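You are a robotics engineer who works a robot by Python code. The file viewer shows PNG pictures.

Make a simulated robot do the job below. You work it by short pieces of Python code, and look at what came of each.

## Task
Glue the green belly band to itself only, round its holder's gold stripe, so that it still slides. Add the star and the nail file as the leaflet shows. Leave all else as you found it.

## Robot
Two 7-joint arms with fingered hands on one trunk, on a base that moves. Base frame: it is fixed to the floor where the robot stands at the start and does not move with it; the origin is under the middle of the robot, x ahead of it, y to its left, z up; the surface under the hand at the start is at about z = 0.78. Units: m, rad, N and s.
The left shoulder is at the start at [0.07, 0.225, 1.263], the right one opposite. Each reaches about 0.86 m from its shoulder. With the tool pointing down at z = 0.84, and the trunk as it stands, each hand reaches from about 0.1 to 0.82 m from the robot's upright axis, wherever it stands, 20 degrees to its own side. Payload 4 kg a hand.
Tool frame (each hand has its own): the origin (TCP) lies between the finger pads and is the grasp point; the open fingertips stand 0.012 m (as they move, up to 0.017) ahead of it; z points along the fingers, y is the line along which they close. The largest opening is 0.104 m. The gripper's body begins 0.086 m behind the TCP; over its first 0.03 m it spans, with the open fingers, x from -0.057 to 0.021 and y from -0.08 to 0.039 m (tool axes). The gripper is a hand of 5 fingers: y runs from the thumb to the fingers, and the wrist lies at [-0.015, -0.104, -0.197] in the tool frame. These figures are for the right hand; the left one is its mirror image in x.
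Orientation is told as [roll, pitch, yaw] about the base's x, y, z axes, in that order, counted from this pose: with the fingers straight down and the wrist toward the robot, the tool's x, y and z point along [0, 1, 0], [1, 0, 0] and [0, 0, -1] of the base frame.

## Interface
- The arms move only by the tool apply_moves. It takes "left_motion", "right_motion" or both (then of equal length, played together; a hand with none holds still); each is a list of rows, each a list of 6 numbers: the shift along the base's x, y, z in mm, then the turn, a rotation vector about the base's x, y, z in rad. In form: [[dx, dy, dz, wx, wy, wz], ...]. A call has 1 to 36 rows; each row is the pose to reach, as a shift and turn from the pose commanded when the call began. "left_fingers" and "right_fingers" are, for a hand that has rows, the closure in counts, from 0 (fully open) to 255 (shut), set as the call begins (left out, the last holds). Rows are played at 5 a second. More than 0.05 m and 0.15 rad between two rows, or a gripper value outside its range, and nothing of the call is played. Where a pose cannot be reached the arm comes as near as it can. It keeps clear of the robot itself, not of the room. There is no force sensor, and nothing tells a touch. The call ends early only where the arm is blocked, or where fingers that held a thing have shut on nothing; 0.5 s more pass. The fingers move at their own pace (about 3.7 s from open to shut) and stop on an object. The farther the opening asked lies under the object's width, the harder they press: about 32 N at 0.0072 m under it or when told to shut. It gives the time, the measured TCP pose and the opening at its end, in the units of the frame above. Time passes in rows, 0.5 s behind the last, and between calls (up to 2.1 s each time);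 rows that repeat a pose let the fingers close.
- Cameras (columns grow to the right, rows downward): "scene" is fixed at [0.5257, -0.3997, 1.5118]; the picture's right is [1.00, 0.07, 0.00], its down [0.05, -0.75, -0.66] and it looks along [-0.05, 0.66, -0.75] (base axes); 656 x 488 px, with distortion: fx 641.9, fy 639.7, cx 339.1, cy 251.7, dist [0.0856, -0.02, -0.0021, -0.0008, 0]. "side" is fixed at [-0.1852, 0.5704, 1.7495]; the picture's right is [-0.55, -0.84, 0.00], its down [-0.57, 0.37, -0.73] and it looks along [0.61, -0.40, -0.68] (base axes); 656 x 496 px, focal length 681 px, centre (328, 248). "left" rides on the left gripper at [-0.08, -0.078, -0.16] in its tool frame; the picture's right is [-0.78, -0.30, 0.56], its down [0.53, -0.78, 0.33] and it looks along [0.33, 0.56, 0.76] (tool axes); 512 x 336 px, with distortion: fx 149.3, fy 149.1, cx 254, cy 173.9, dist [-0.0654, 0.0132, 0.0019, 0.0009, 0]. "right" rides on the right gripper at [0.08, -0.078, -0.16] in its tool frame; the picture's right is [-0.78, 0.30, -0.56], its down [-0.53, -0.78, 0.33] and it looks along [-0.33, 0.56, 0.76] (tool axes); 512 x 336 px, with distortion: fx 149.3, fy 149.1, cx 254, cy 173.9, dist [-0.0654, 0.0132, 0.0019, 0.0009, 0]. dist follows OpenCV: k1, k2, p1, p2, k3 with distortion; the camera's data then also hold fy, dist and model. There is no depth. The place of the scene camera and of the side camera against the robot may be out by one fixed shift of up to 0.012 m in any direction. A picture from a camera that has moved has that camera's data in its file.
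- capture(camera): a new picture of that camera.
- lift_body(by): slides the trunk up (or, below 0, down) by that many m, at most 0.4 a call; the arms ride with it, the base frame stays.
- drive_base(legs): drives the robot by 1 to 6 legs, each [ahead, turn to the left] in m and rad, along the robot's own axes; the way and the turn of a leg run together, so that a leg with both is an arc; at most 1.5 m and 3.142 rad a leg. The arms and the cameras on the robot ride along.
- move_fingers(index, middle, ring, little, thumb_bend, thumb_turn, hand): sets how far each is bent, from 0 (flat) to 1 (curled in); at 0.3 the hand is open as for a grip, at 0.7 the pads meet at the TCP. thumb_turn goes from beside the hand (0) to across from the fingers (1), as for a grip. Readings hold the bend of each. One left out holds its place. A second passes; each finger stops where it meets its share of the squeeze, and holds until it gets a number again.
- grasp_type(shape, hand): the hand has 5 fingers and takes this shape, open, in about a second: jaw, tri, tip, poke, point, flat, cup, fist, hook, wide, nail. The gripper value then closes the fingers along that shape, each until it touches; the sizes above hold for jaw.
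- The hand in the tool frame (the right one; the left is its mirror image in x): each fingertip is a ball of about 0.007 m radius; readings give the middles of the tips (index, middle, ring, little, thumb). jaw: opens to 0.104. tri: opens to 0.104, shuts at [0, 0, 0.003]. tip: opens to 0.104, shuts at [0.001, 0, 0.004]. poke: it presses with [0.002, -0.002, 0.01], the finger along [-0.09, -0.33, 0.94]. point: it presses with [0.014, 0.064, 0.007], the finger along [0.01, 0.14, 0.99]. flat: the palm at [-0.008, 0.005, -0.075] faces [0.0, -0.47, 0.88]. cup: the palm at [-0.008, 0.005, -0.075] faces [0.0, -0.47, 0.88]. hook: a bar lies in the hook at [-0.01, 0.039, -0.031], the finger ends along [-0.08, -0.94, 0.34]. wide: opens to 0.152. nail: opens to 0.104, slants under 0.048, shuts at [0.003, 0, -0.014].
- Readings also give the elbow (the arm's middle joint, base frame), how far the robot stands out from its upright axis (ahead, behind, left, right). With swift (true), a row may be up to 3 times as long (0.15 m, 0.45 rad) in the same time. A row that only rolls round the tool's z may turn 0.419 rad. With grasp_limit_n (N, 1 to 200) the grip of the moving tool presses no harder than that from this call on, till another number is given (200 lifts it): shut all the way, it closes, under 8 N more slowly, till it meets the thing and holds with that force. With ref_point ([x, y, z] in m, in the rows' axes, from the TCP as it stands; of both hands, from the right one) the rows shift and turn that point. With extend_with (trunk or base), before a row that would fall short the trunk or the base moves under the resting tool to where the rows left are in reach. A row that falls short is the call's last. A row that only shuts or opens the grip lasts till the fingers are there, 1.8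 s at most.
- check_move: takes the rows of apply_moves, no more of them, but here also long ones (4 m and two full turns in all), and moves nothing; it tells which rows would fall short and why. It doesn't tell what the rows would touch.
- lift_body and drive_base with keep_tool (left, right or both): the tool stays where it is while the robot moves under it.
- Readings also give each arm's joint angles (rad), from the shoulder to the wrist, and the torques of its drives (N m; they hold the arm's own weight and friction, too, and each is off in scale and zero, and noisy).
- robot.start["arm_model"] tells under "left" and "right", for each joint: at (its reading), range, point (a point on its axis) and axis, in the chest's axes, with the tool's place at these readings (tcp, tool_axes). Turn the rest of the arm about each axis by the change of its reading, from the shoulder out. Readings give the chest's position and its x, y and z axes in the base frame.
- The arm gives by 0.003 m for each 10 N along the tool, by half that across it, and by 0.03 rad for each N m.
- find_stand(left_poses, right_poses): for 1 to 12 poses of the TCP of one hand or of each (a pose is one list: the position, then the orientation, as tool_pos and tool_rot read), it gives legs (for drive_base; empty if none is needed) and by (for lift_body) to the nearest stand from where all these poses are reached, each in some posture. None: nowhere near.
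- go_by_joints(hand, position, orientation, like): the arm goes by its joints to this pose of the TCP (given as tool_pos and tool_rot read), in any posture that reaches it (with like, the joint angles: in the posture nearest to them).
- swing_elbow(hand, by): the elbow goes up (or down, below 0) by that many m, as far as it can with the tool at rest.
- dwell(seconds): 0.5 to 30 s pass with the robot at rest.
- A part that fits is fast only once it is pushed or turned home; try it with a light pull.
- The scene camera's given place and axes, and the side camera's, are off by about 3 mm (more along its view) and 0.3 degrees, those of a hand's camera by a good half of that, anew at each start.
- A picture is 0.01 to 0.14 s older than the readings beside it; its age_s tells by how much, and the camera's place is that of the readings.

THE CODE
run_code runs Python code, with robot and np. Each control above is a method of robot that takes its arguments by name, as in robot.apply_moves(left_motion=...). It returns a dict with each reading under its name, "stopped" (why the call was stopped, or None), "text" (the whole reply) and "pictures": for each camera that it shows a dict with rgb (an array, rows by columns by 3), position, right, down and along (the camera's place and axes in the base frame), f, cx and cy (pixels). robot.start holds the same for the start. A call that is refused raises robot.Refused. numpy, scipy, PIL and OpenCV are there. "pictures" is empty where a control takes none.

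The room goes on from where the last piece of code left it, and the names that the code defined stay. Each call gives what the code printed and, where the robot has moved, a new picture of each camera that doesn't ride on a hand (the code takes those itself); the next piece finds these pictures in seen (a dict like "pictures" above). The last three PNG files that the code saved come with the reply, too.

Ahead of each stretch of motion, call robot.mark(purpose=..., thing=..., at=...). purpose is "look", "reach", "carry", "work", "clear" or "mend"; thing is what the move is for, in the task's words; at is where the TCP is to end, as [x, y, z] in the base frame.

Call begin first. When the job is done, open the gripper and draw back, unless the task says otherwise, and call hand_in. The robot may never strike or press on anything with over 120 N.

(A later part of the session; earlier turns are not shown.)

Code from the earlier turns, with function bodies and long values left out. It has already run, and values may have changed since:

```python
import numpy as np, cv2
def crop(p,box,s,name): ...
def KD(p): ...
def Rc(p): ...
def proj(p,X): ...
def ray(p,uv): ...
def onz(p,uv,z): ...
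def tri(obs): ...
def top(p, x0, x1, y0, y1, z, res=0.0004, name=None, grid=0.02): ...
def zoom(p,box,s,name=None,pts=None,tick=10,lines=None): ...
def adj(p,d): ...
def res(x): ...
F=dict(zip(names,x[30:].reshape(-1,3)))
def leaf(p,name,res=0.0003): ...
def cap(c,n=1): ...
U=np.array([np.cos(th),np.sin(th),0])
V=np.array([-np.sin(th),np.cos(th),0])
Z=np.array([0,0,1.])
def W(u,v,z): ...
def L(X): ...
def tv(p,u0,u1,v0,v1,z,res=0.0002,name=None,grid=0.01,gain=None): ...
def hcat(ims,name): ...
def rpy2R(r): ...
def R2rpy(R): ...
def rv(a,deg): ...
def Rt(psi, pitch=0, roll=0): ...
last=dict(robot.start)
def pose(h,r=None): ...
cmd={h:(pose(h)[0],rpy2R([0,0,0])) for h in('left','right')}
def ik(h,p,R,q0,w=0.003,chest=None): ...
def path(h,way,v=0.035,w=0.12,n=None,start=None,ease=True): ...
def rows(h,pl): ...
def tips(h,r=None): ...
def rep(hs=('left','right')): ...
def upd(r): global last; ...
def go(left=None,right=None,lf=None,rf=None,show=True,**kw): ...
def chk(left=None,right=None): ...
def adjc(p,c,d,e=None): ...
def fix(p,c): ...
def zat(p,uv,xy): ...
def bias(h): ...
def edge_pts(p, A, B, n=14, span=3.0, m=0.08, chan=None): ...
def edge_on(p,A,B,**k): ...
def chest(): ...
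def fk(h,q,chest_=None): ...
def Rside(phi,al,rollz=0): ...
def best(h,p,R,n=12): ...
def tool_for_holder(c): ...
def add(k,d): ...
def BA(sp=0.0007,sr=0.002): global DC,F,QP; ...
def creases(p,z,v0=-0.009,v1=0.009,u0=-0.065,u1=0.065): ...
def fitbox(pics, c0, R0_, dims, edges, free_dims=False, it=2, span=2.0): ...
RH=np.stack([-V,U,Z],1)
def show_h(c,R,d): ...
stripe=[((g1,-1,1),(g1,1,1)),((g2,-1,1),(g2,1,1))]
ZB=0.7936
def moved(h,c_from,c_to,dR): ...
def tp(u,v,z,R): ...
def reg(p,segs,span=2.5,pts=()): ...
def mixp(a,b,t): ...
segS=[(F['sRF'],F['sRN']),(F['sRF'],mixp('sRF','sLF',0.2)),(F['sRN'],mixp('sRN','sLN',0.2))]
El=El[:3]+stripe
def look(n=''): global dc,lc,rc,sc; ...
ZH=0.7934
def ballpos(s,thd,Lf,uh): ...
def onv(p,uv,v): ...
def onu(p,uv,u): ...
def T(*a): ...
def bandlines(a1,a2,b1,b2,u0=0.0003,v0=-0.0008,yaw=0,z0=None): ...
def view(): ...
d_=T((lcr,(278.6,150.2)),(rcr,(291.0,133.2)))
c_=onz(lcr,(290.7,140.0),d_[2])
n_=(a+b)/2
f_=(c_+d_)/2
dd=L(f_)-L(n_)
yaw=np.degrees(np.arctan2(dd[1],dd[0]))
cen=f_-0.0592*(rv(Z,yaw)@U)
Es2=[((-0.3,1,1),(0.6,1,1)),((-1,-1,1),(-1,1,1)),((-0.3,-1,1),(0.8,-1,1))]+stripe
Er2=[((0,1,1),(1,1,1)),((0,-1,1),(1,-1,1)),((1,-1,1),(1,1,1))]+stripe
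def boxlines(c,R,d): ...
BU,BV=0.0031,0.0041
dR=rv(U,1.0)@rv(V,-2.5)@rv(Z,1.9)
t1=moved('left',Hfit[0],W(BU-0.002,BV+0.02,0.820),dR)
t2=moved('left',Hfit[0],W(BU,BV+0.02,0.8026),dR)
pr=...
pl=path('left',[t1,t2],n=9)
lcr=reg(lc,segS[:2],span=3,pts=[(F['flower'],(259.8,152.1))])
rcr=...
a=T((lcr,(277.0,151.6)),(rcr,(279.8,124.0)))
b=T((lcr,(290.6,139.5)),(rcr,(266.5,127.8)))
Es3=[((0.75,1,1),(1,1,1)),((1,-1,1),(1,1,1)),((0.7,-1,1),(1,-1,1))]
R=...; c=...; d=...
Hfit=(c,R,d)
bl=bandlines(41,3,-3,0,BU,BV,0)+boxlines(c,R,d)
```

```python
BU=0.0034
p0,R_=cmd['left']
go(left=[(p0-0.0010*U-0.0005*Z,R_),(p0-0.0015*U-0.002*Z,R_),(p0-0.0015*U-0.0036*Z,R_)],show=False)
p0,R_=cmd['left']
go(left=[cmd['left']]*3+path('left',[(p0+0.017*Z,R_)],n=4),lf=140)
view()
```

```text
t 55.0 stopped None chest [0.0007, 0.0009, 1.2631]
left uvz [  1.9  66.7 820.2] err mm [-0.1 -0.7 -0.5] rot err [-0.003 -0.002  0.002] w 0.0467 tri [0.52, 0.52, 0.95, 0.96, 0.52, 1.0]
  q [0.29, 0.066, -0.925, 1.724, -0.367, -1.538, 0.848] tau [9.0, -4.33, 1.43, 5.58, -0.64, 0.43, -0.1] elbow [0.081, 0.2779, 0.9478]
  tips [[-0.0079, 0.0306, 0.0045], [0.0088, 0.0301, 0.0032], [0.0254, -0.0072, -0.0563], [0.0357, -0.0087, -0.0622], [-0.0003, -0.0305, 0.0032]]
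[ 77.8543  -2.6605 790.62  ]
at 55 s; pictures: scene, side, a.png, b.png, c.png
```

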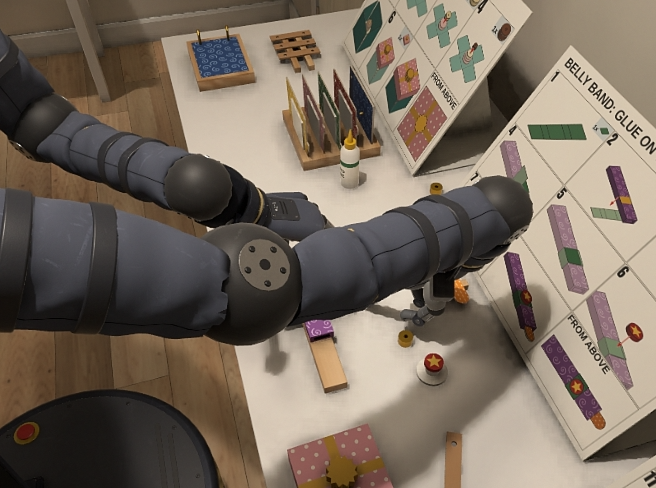

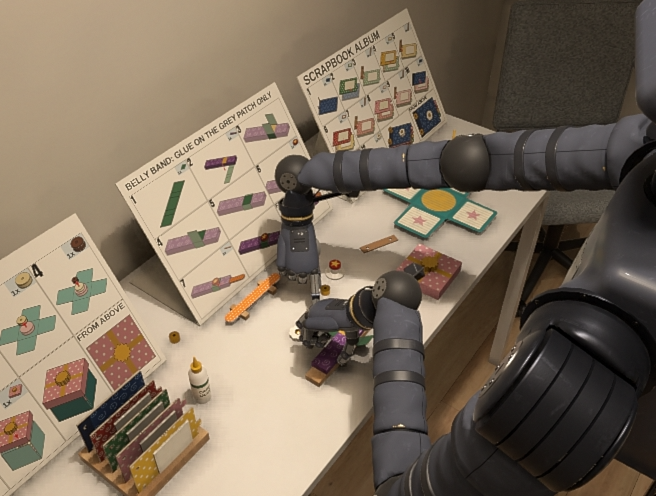

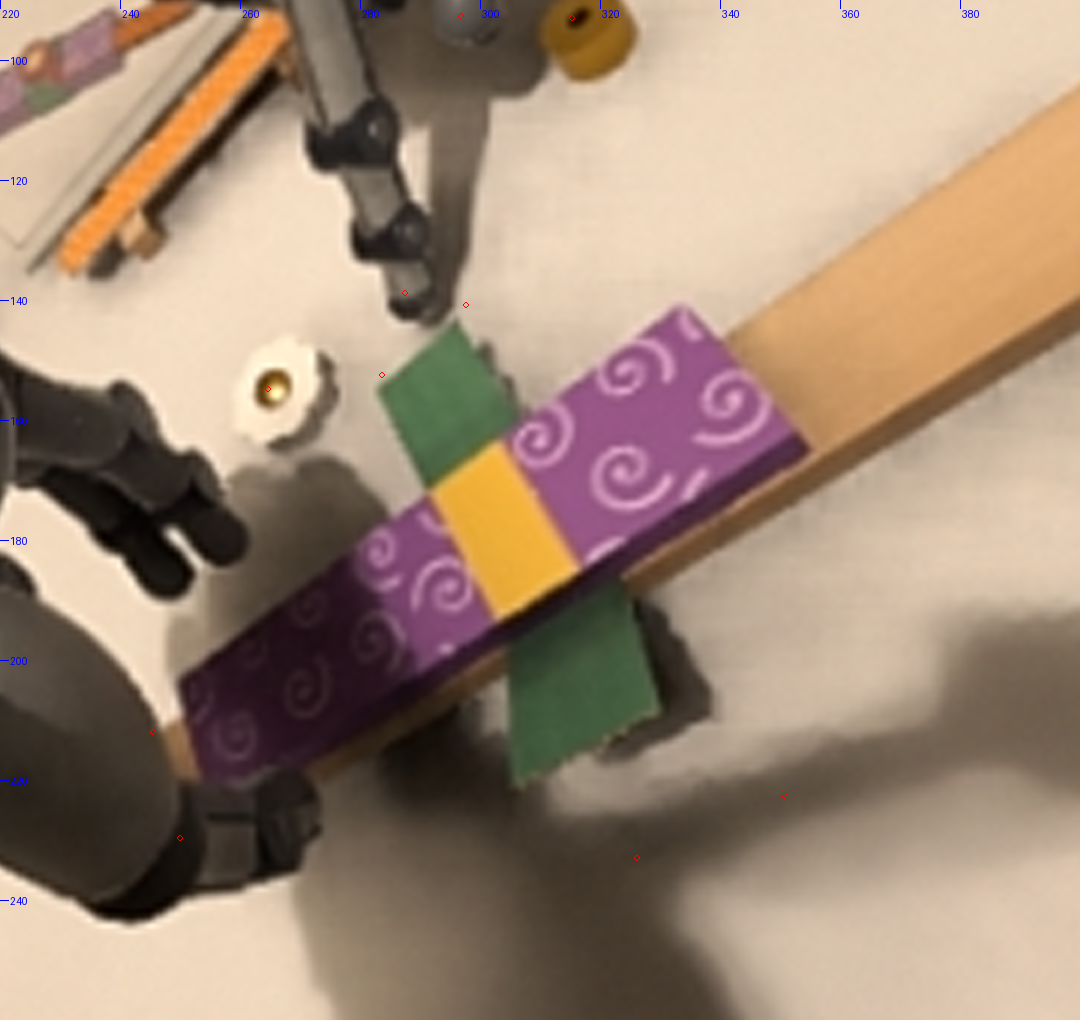

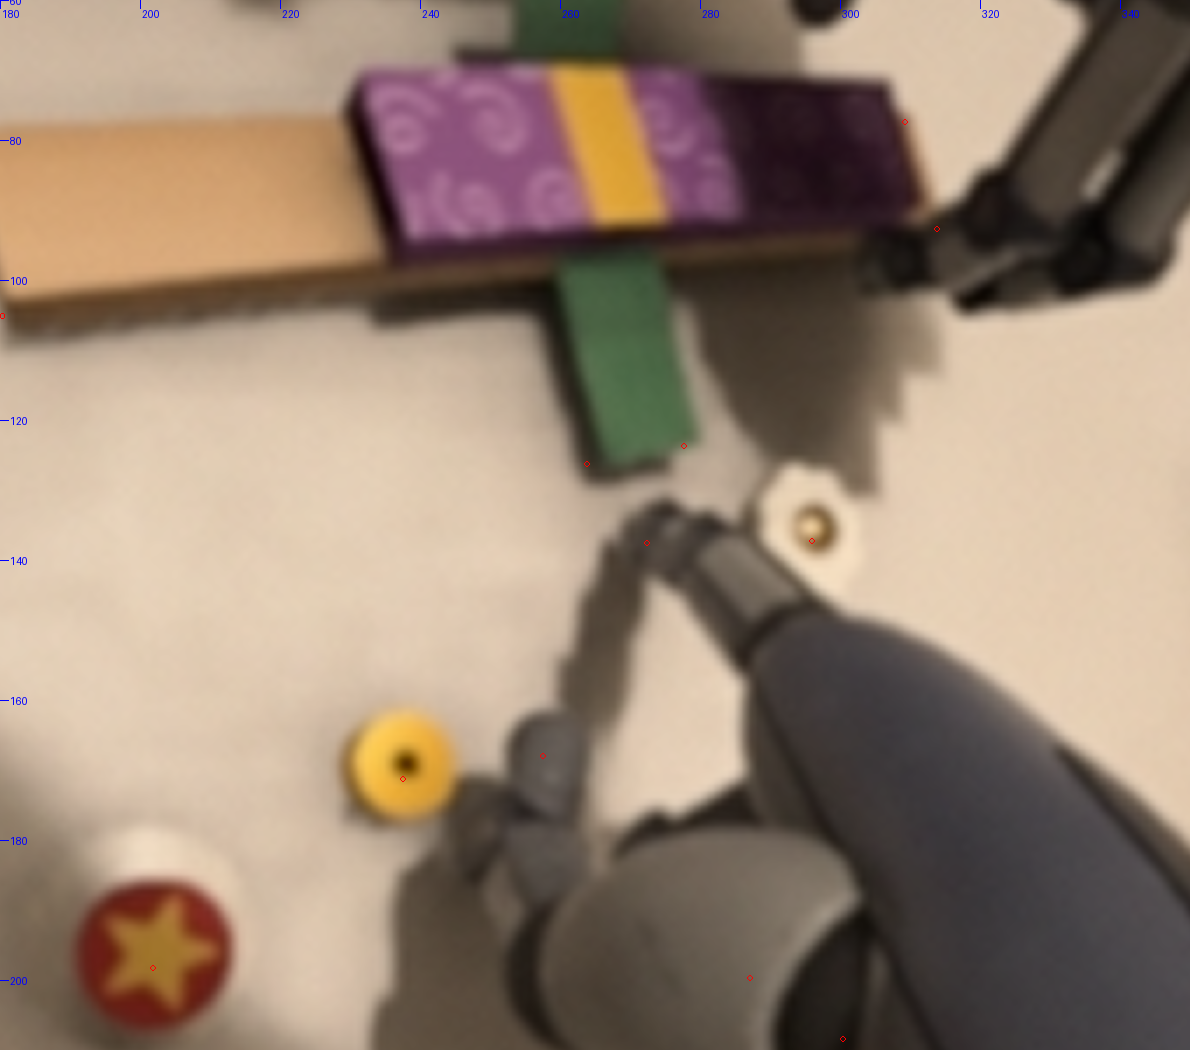

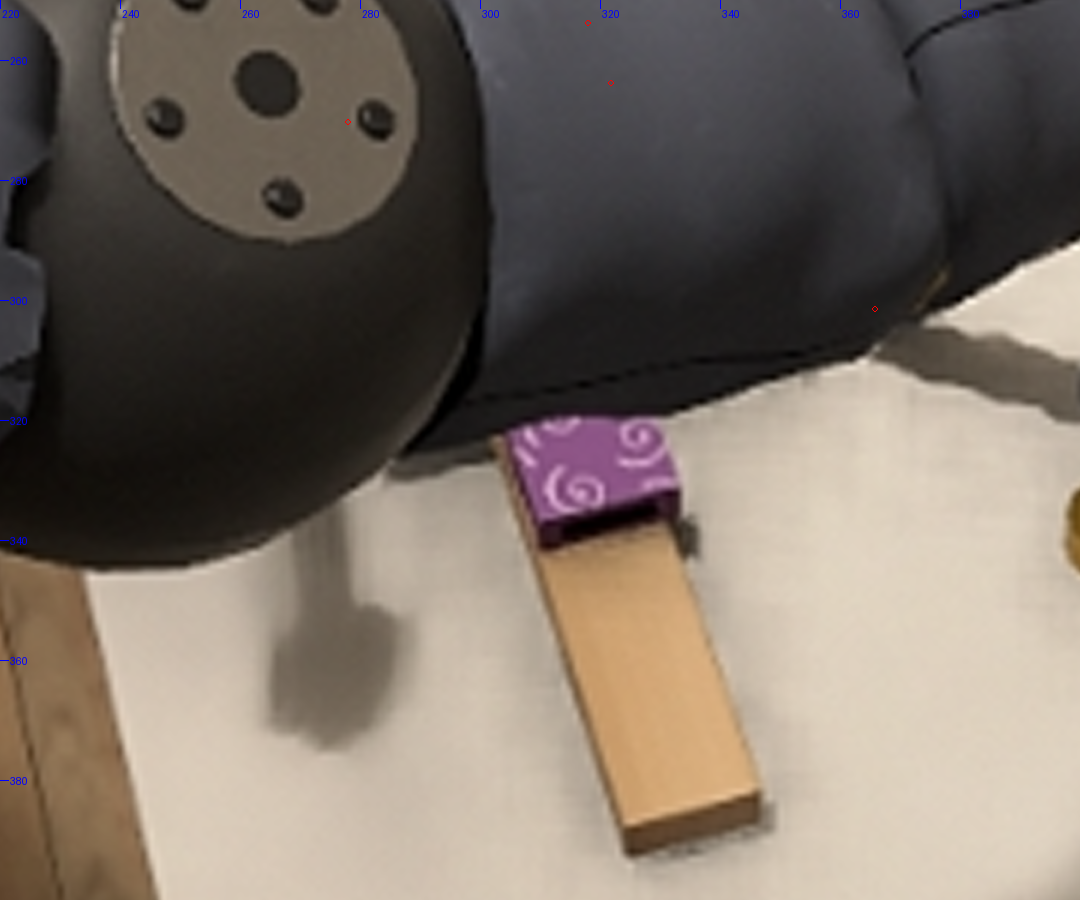

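```python
lcr=reg(lc,segS[:2],span=3,pts=[(F['flower'],(265.5,155.0)),(F['bead'],(316.6,92.8))])
rcr=reg(rc,[(mixp('sRN','sLN',0.03),mixp('sRN','sLN',0.25))],span=4,pts=[(F['bead'],(238.1,169.0)),(F['star'],(202.2,196.0)),(F['flower'],(296.4,135.4))])
a=T((lcr,(282.5,154.8)),(rcr,(280.2,123.0))); b=T((lcr,(296.0,142.8)),(rcr,(266.6,126.9)))
c,R,d=fitbox([sc,lcr,rcr],W(0.003,0.024,0.7995),RH,[0.140,0.032,0.0116],[Es3,El+[((-1,1,1),(-0.2,1,1))],Er2+[((-1,-1,1),(-0.5,-1,1))]],False,it=3); show_h(c,R,d); Hfit=(c,R,d)
hu=L(c)[0]
robot.mark(purpose='work',thing='holder',at=list(map(float,W(hu,0.043,0.813))))
pl=path('left',[(W(hu,0.055,0.825),Rt(0,0,-5)),(W(hu-0.001,0.043,0.824),Rt(0))],n=8)
pl+=path('left',[(W(hu-0.001,0.043,0.8128),Rt(0))],n=5,start=pl[-1])
tau0=np.array(last['left_joint torques'])
go(left=pl,lf=255); view()
```

```text
reg [ 0.      0.0013  0.0002  0.0014 -0.0011 -0.0007] 16 0.5139598935240128
reg [ 0.0026 -0.0002 -0.0009 -0.0002 -0.0008 -0.0008] 8 0.7381482637659582
[ 61.3  17.6 790.5] [array([ 0., -0.]), array([0., 0.])]
[ 63.1  -8.5 789.7] [array([ 0.1, -0. ]), array([0.1, 0. ])]
rms px 0.3710521268850212 180
centre [  2.1  23.3 799.7] dims [140.0066  32.0087  11.6   ] rot deg about U,V,Z [-0.4375  0.5519 -0.0237]
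t 58.3 stopped None chest [0.0, -0.0007, 1.2625]
left uvz [  2.5  41.5 818.7] err mm [ 1.4 -1.5  5.9] rot err [ 0.004 -0.003 -0.002] w 0.0 tri [0.71, 0.71, 1.0, 1.0, 0.7, 1.0]
  q [0.262, 0.052, -0.86, 1.728, -0.258, -1.435, 0.862] tau [6.26, -2.69, 0.75, 3.71, -0.24, 0.3, -0.05] elbow [0.0748, 0.273, 0.9469]
  tips [[-0.0094, 0.0017, 0.0044], [0.0097, 0.0018, 0.0039], [0.0252, -0.0056, -0.0644], [0.0372, -0.0053, -0.0699], [0.0002, -0.005, 0.0021]]
[ 76.9423  -2.5255 792.52  ]
at 58 s; pictures: scene, side, a.png, b.png, c.png
```

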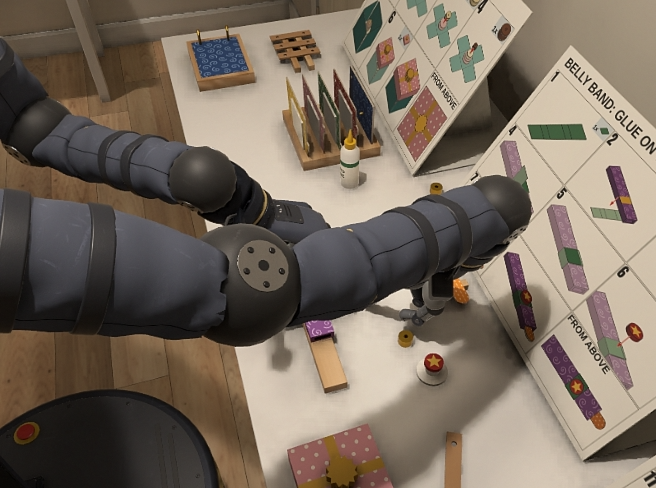

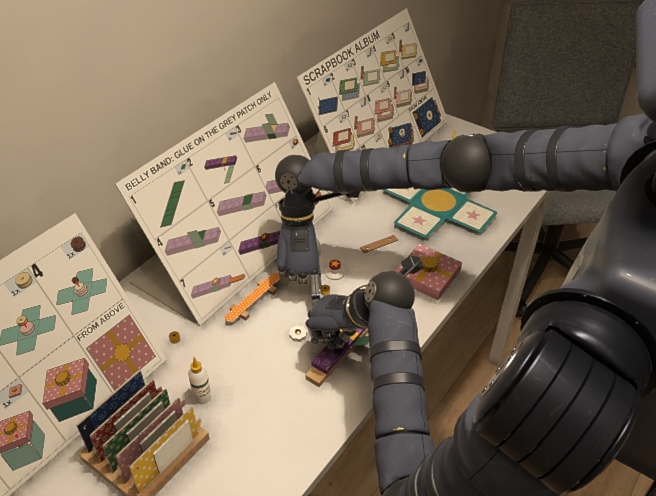

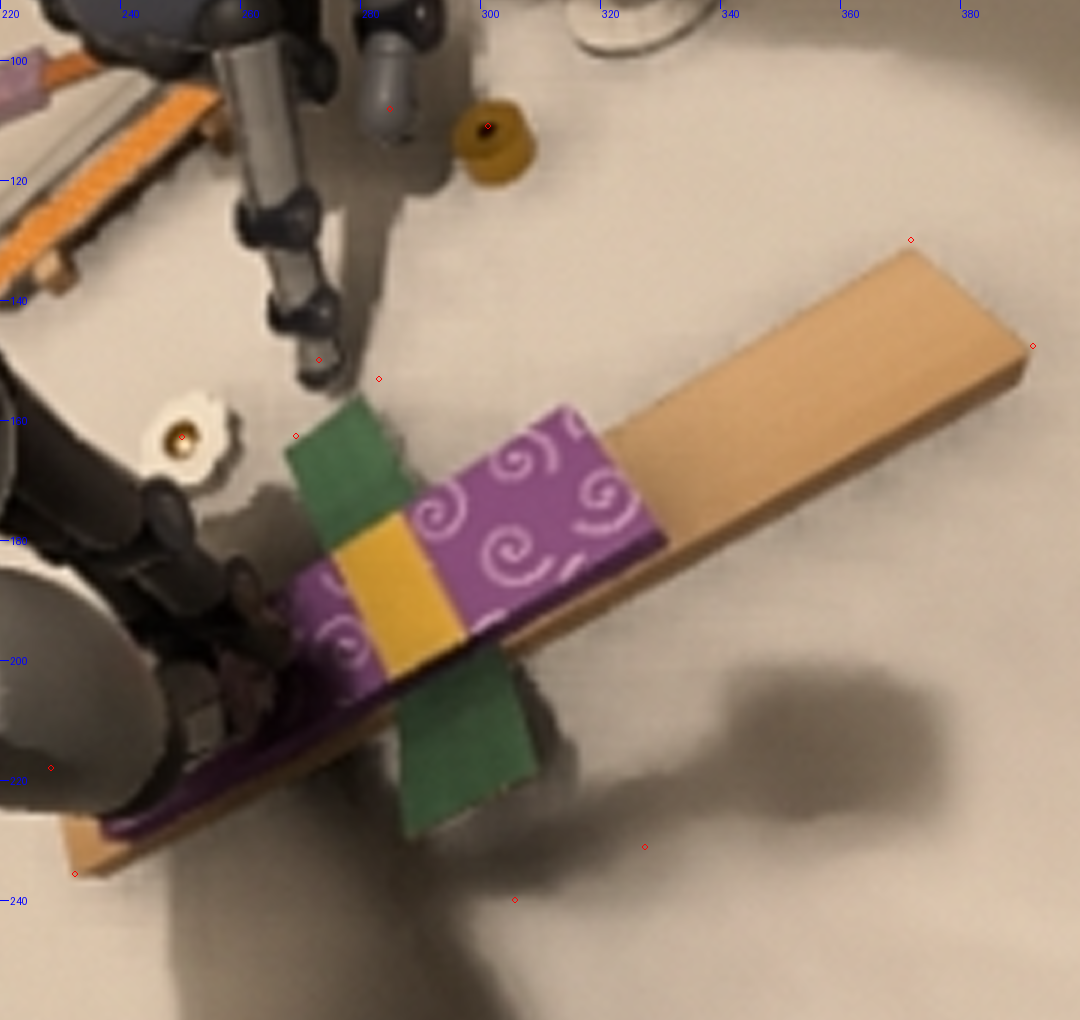

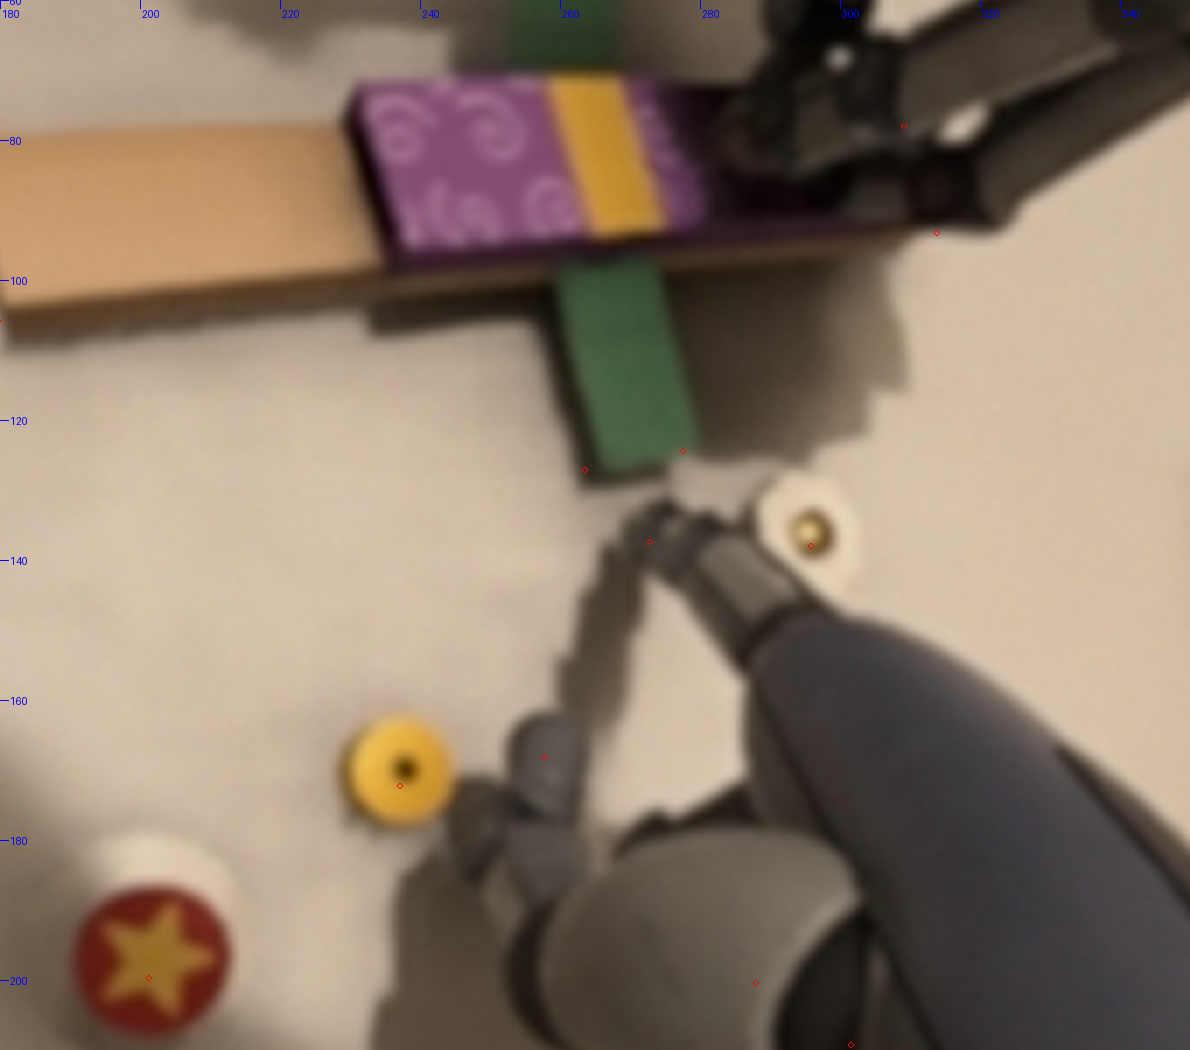

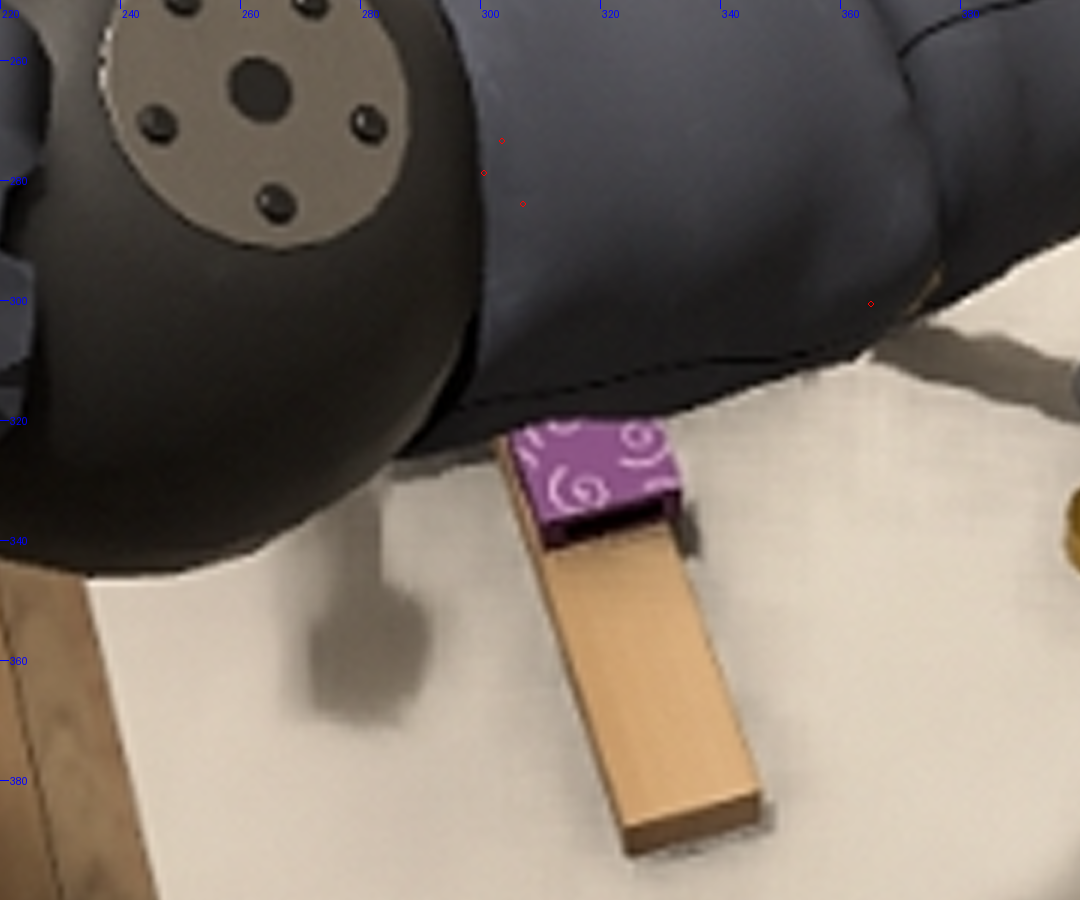

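```python
lcr=reg(lc,segS[:2],span=3,pts=[(F['flower'],(250.2,163.2)),(F['bead'],(301.0,111.6))])
rcr=reg(rc,[(mixp('sRN','sLN',0.03),mixp('sRN','sLN',0.25))],span=4,pts=[(F['bead'],(238.0,169.9)),(F['star'],(201.9,197.1)),(F['flower'],(296.1,136.1))])
a=T((lcr,(267.0,165.3)),(rcr,(280.0,124.2))); b=T((lcr,(280.0,155.2)),(rcr,(266.3,127.8))); T((lcr,(272.5,155.0)),(rcr,(275.0,131.2)))
LREG=lcr
vv=0.002
pl=[tp(0.078,0.0,0.789,Rt(130,20)),tp(0.075,0.001,0.7878,Rt(130,20)),tp(0.0725,vv,0.7878,Rt(130,20)),tp(0.070,vv,0.7880,Rt(130,20)),tp(0.0688,vv,0.7895,Rt(130,19))]
for t in(6,13,21,30):
    u,z=ballpos(1,t,0.042,0.0203); pl.append(tp(u+0.0008,vv,z+0.0005,Rt(130,17)))
robot.mark(purpose='work',thing='belly band',at=list(map(float,tp(0.013,0.0,0.814,Rt(120,17))[0])))
go(right=pl); view()
```

```text
reg [ 0.0004 -0.0001 -0.0002 -0.0001 -0.0007 -0.001 ] 16 0.49010548775915286
reg [ 0.0028 -0.0005 -0.0002 -0.0004 -0.0006 -0.0012] 8 0.8432032498557743
[ 61.7  18.2 789.4] [array([-0.1, -0. ]), array([-0.1, -0. ])]
[ 63.2  -8.2 789.4] [array([0.2, 0. ]), array([0.2, 0. ])]
[ 71.    2.5 791.7] [array([-0.5, -0. ]), array([-0.5, -0.1])]
t 60.7 stopped None chest [0.0, -0.0007, 1.2625]
right uvz [133.2 -67.2 814. ] err mm [-1.7 -0.8 -0.1] rot err [-0.005 -0.005  0.003] w 0.0521 fingers [0.0, 1.0, 1.0, 1.0, 0.99, 0.87]
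  q [1.038, 0.215, -1.15, 0.74, 1.347, -1.461, -1.847] tau [14.37, -0.29, 5.01, 2.27, 0.54, -0.26, -0.06] elbow [0.427, -0.1292, 1.1042]
  tips [[0.012, 0.097, -0.0259], [-0.0099, -0.0067, -0.0579], [-0.025, -0.0098, -0.0628], [-0.0367, -0.0093, -0.0674], [0.0182, 0.0304, -0.0256]]
[ 59.3654   1.6638 809.6994]
at 61 s; pictures: scene, side, a.png, b.png, c.png
```

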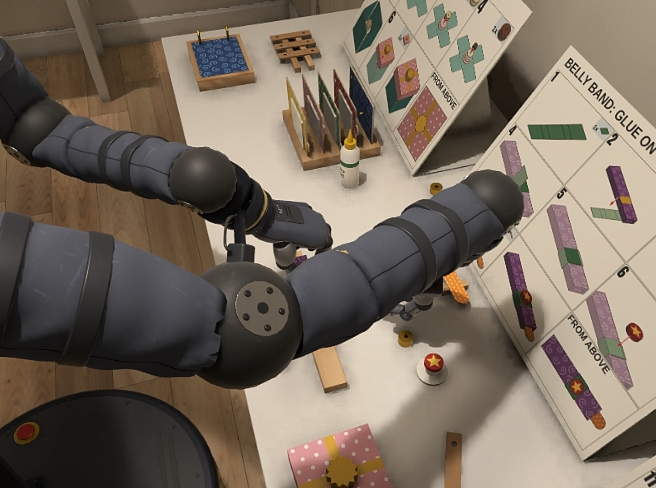

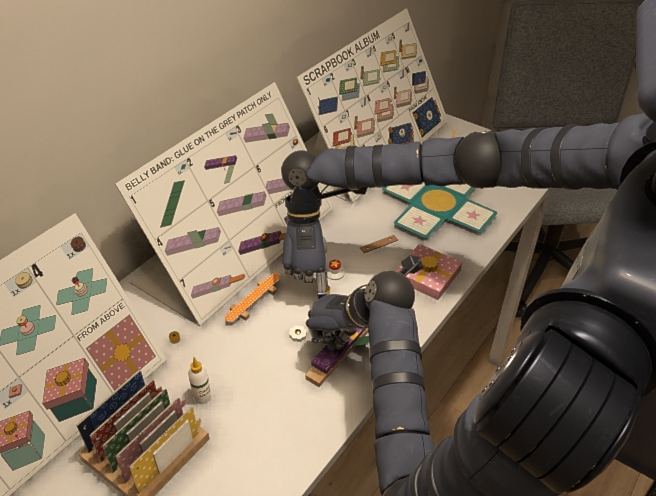

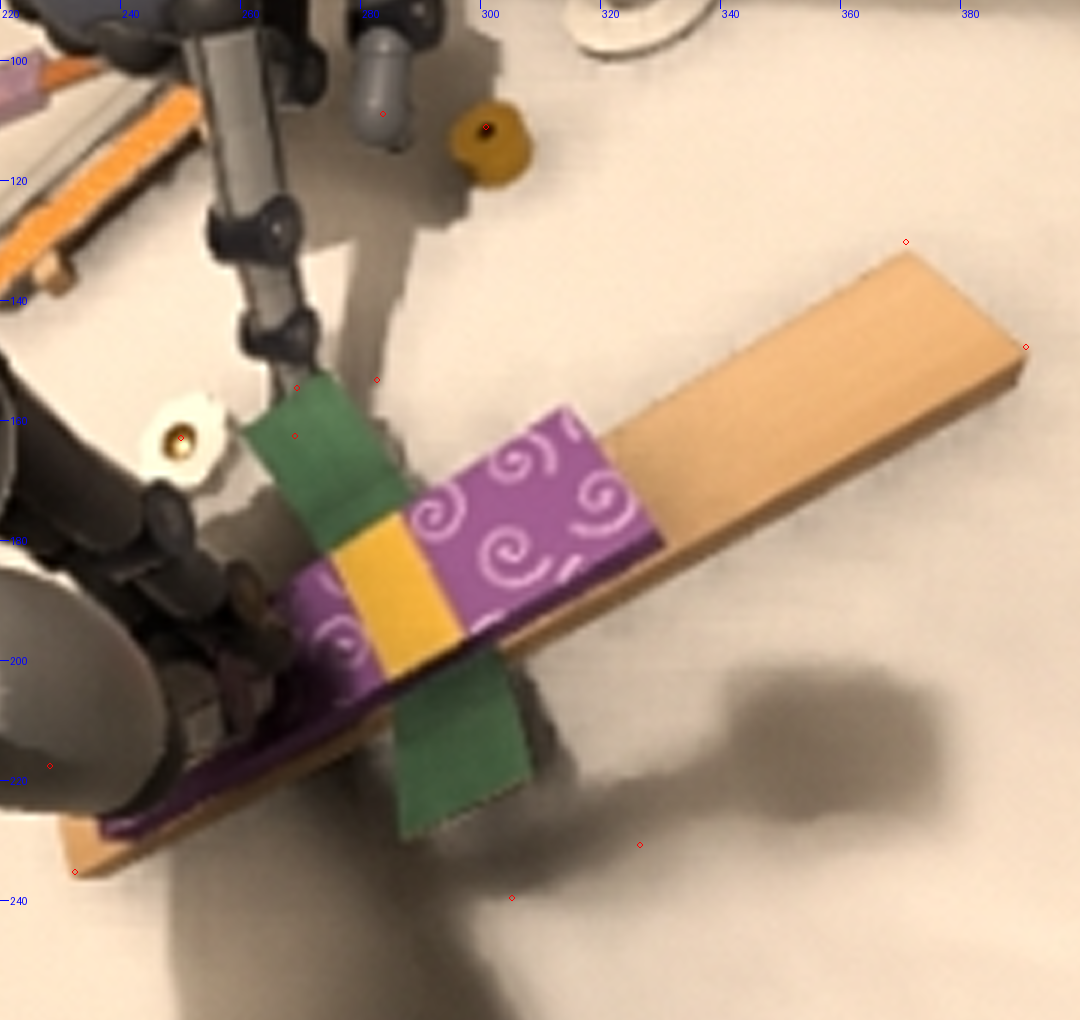

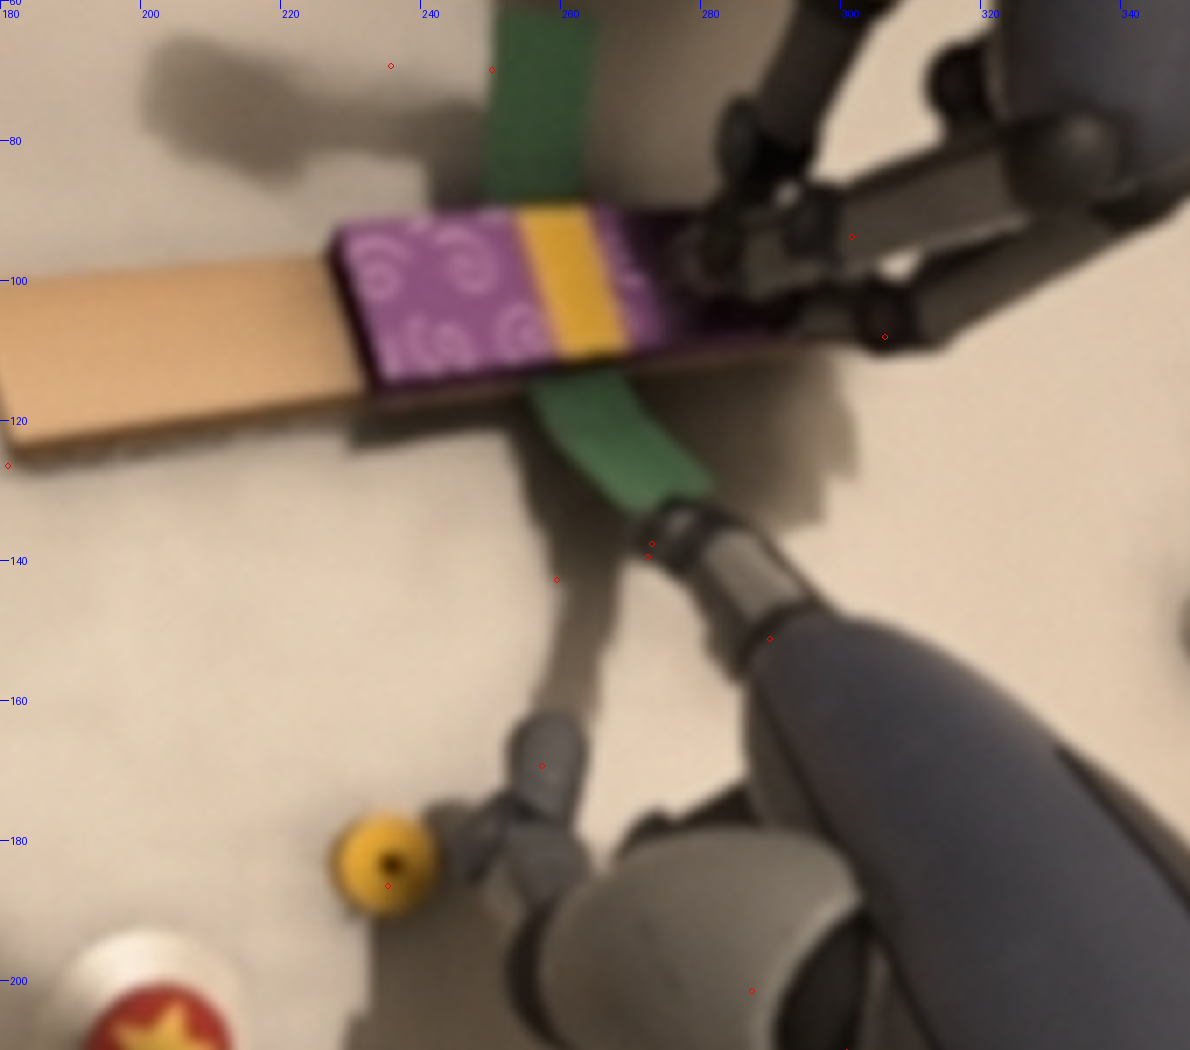

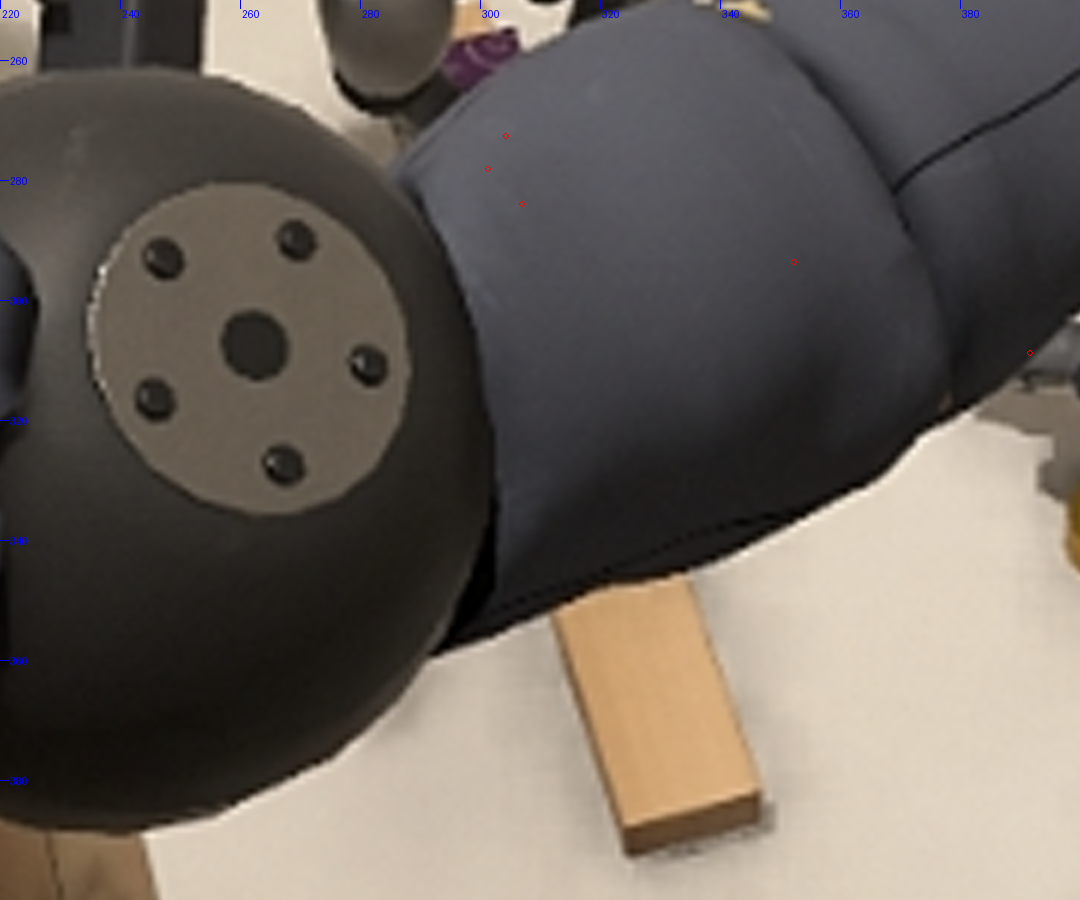

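```python
def regL(): return reg(lc,segS[:2],span=3,pts=[(F['flower'],(250.0,163.4)),(F['bead'],(300.9,111.7))])
lcr=regL()
rcr=reg(rc,[(mixp('sRN','sLN',0.03),mixp('sRN','sLN',0.25))],span=4,pts=[(F['bead'],(236.1,183.4)),(F['sRF'],(182.5,123.5))])
a=T((lcr,(260.3,161.0)),(rcr,(282.3,129.5))); b=T((lcr,(274.3,150.2)),(rcr,(270.5,133.8)))
bl=bandlines(41,3,17,20,0.003,BV,0)
zoom(rcr,(230,90,310,150),12,'a.png',lines=bl); zoom(lcr,(245,135,315,195),14,'b.png',lines=bl)
```

```text
reg [ 0.0008  0.0001 -0.0004 -0.0002 -0.0008 -0.0006] 16 0.4138033566904214
reg [ 0.004  -0.0009 -0.0005 -0.0005 -0.0022  0.0002] 8 1.1351207365986986
[ 55.3  15.8 815.6] [array([0.3, 0. ]), array([0.2, 0. ])]
[ 57.5  -8.6 815.3] [array([-0.4, -0. ]), array([-0.4, -0. ])]
at 61 s; pictures: a.png, b.png
```

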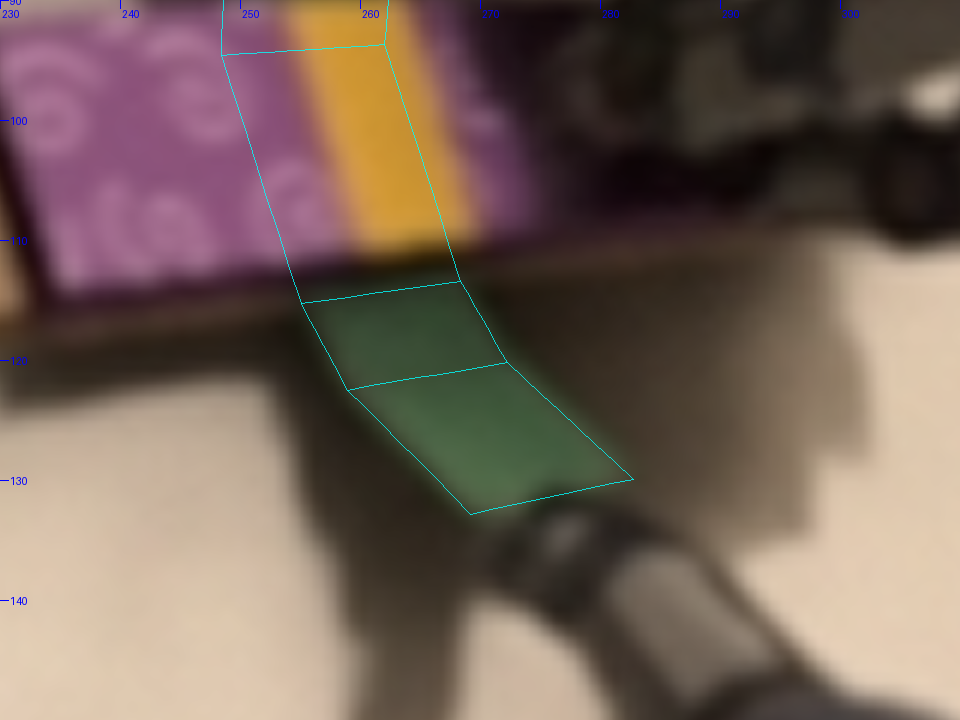

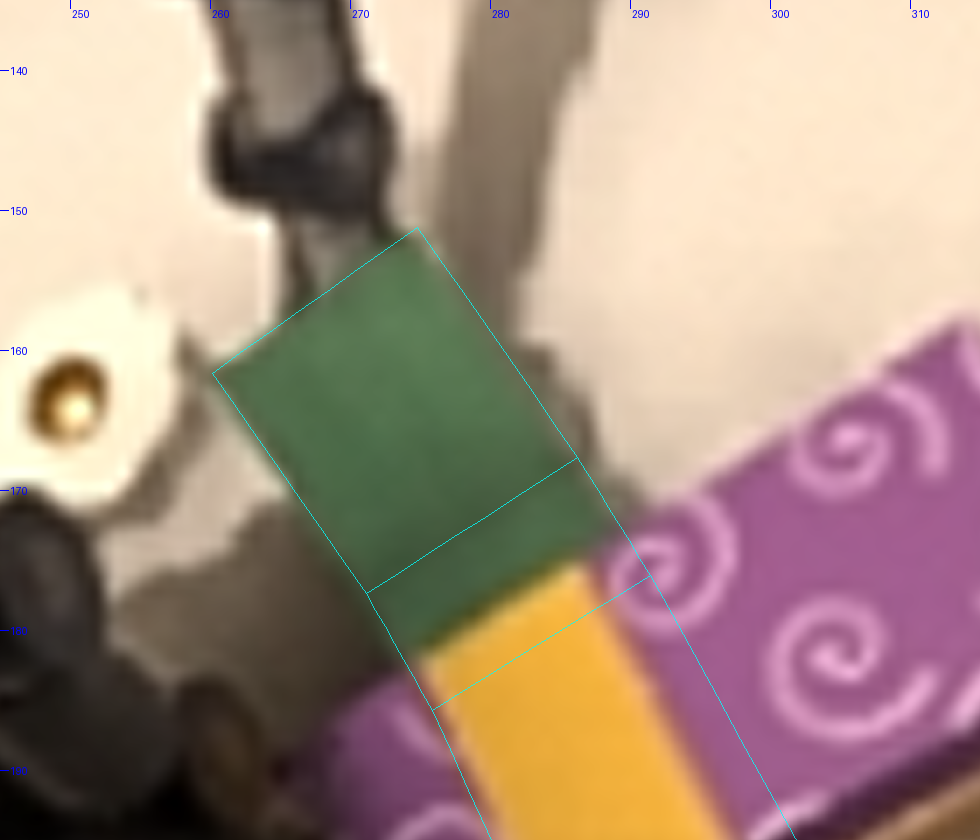

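```python
pl=[]
for t in(39,47,55):
    u,z=ballpos(1,t,0.042,0.0203); pl.append(tp(u+0.0008,vv,z+0.0003,Rt(130,17)))
for t,r_,ps in((63,0.0355,128),(72,0.033,126),(81,0.031,123),(90,0.029,120)):
    a=np.radians(t); pl.append(tp(0.021+r_*np.cos(a)+0.0078*np.sin(a),vv-0.0005,ZH+0.0005+r_*np.sin(a)-0.0078*np.cos(a),Rt(ps,17)))
for t,r_ in((102,0.0145),(115,0.014)):
    a=np.radians(t); pl.append(tp(0.0208+r_*np.cos(a)+0.0076*np.sin(a),0.001,0.808+r_*np.sin(a)-0.0076*np.cos(a),Rt(119,17)))
go(right=pl); view()
```

```text
t 63.2 stopped None chest [0.0001, -0.0008, 1.2626]
right uvz [ 79.5 -79.5 828.1] err mm [-0.7  0.6 -0.4] rot err [ 0.001 -0.001  0.002] w 0.0505 fingers [0.0, 1.0, 1.0, 1.0, 0.99, 0.87]
  q [0.937, 0.449, -1.148, 1.206, 1.354, -1.422, -1.454] tau [12.23, 1.5, 6.78, 2.69, 0.48, 0.02, 0.04] elbow [0.4276, -0.212, 1.0855]
  tips [[0.0118, 0.0959, -0.0247], [-0.0099, -0.0067, -0.0579], [-0.025, -0.0098, -0.0628], [-0.0367, -0.0093, -0.0674], [0.0182, 0.0304, -0.0256]]
[ 21.0685   1.1662 823.6419]
at 63 s; pictures: scene, side, a.png, b.png, c.png
```

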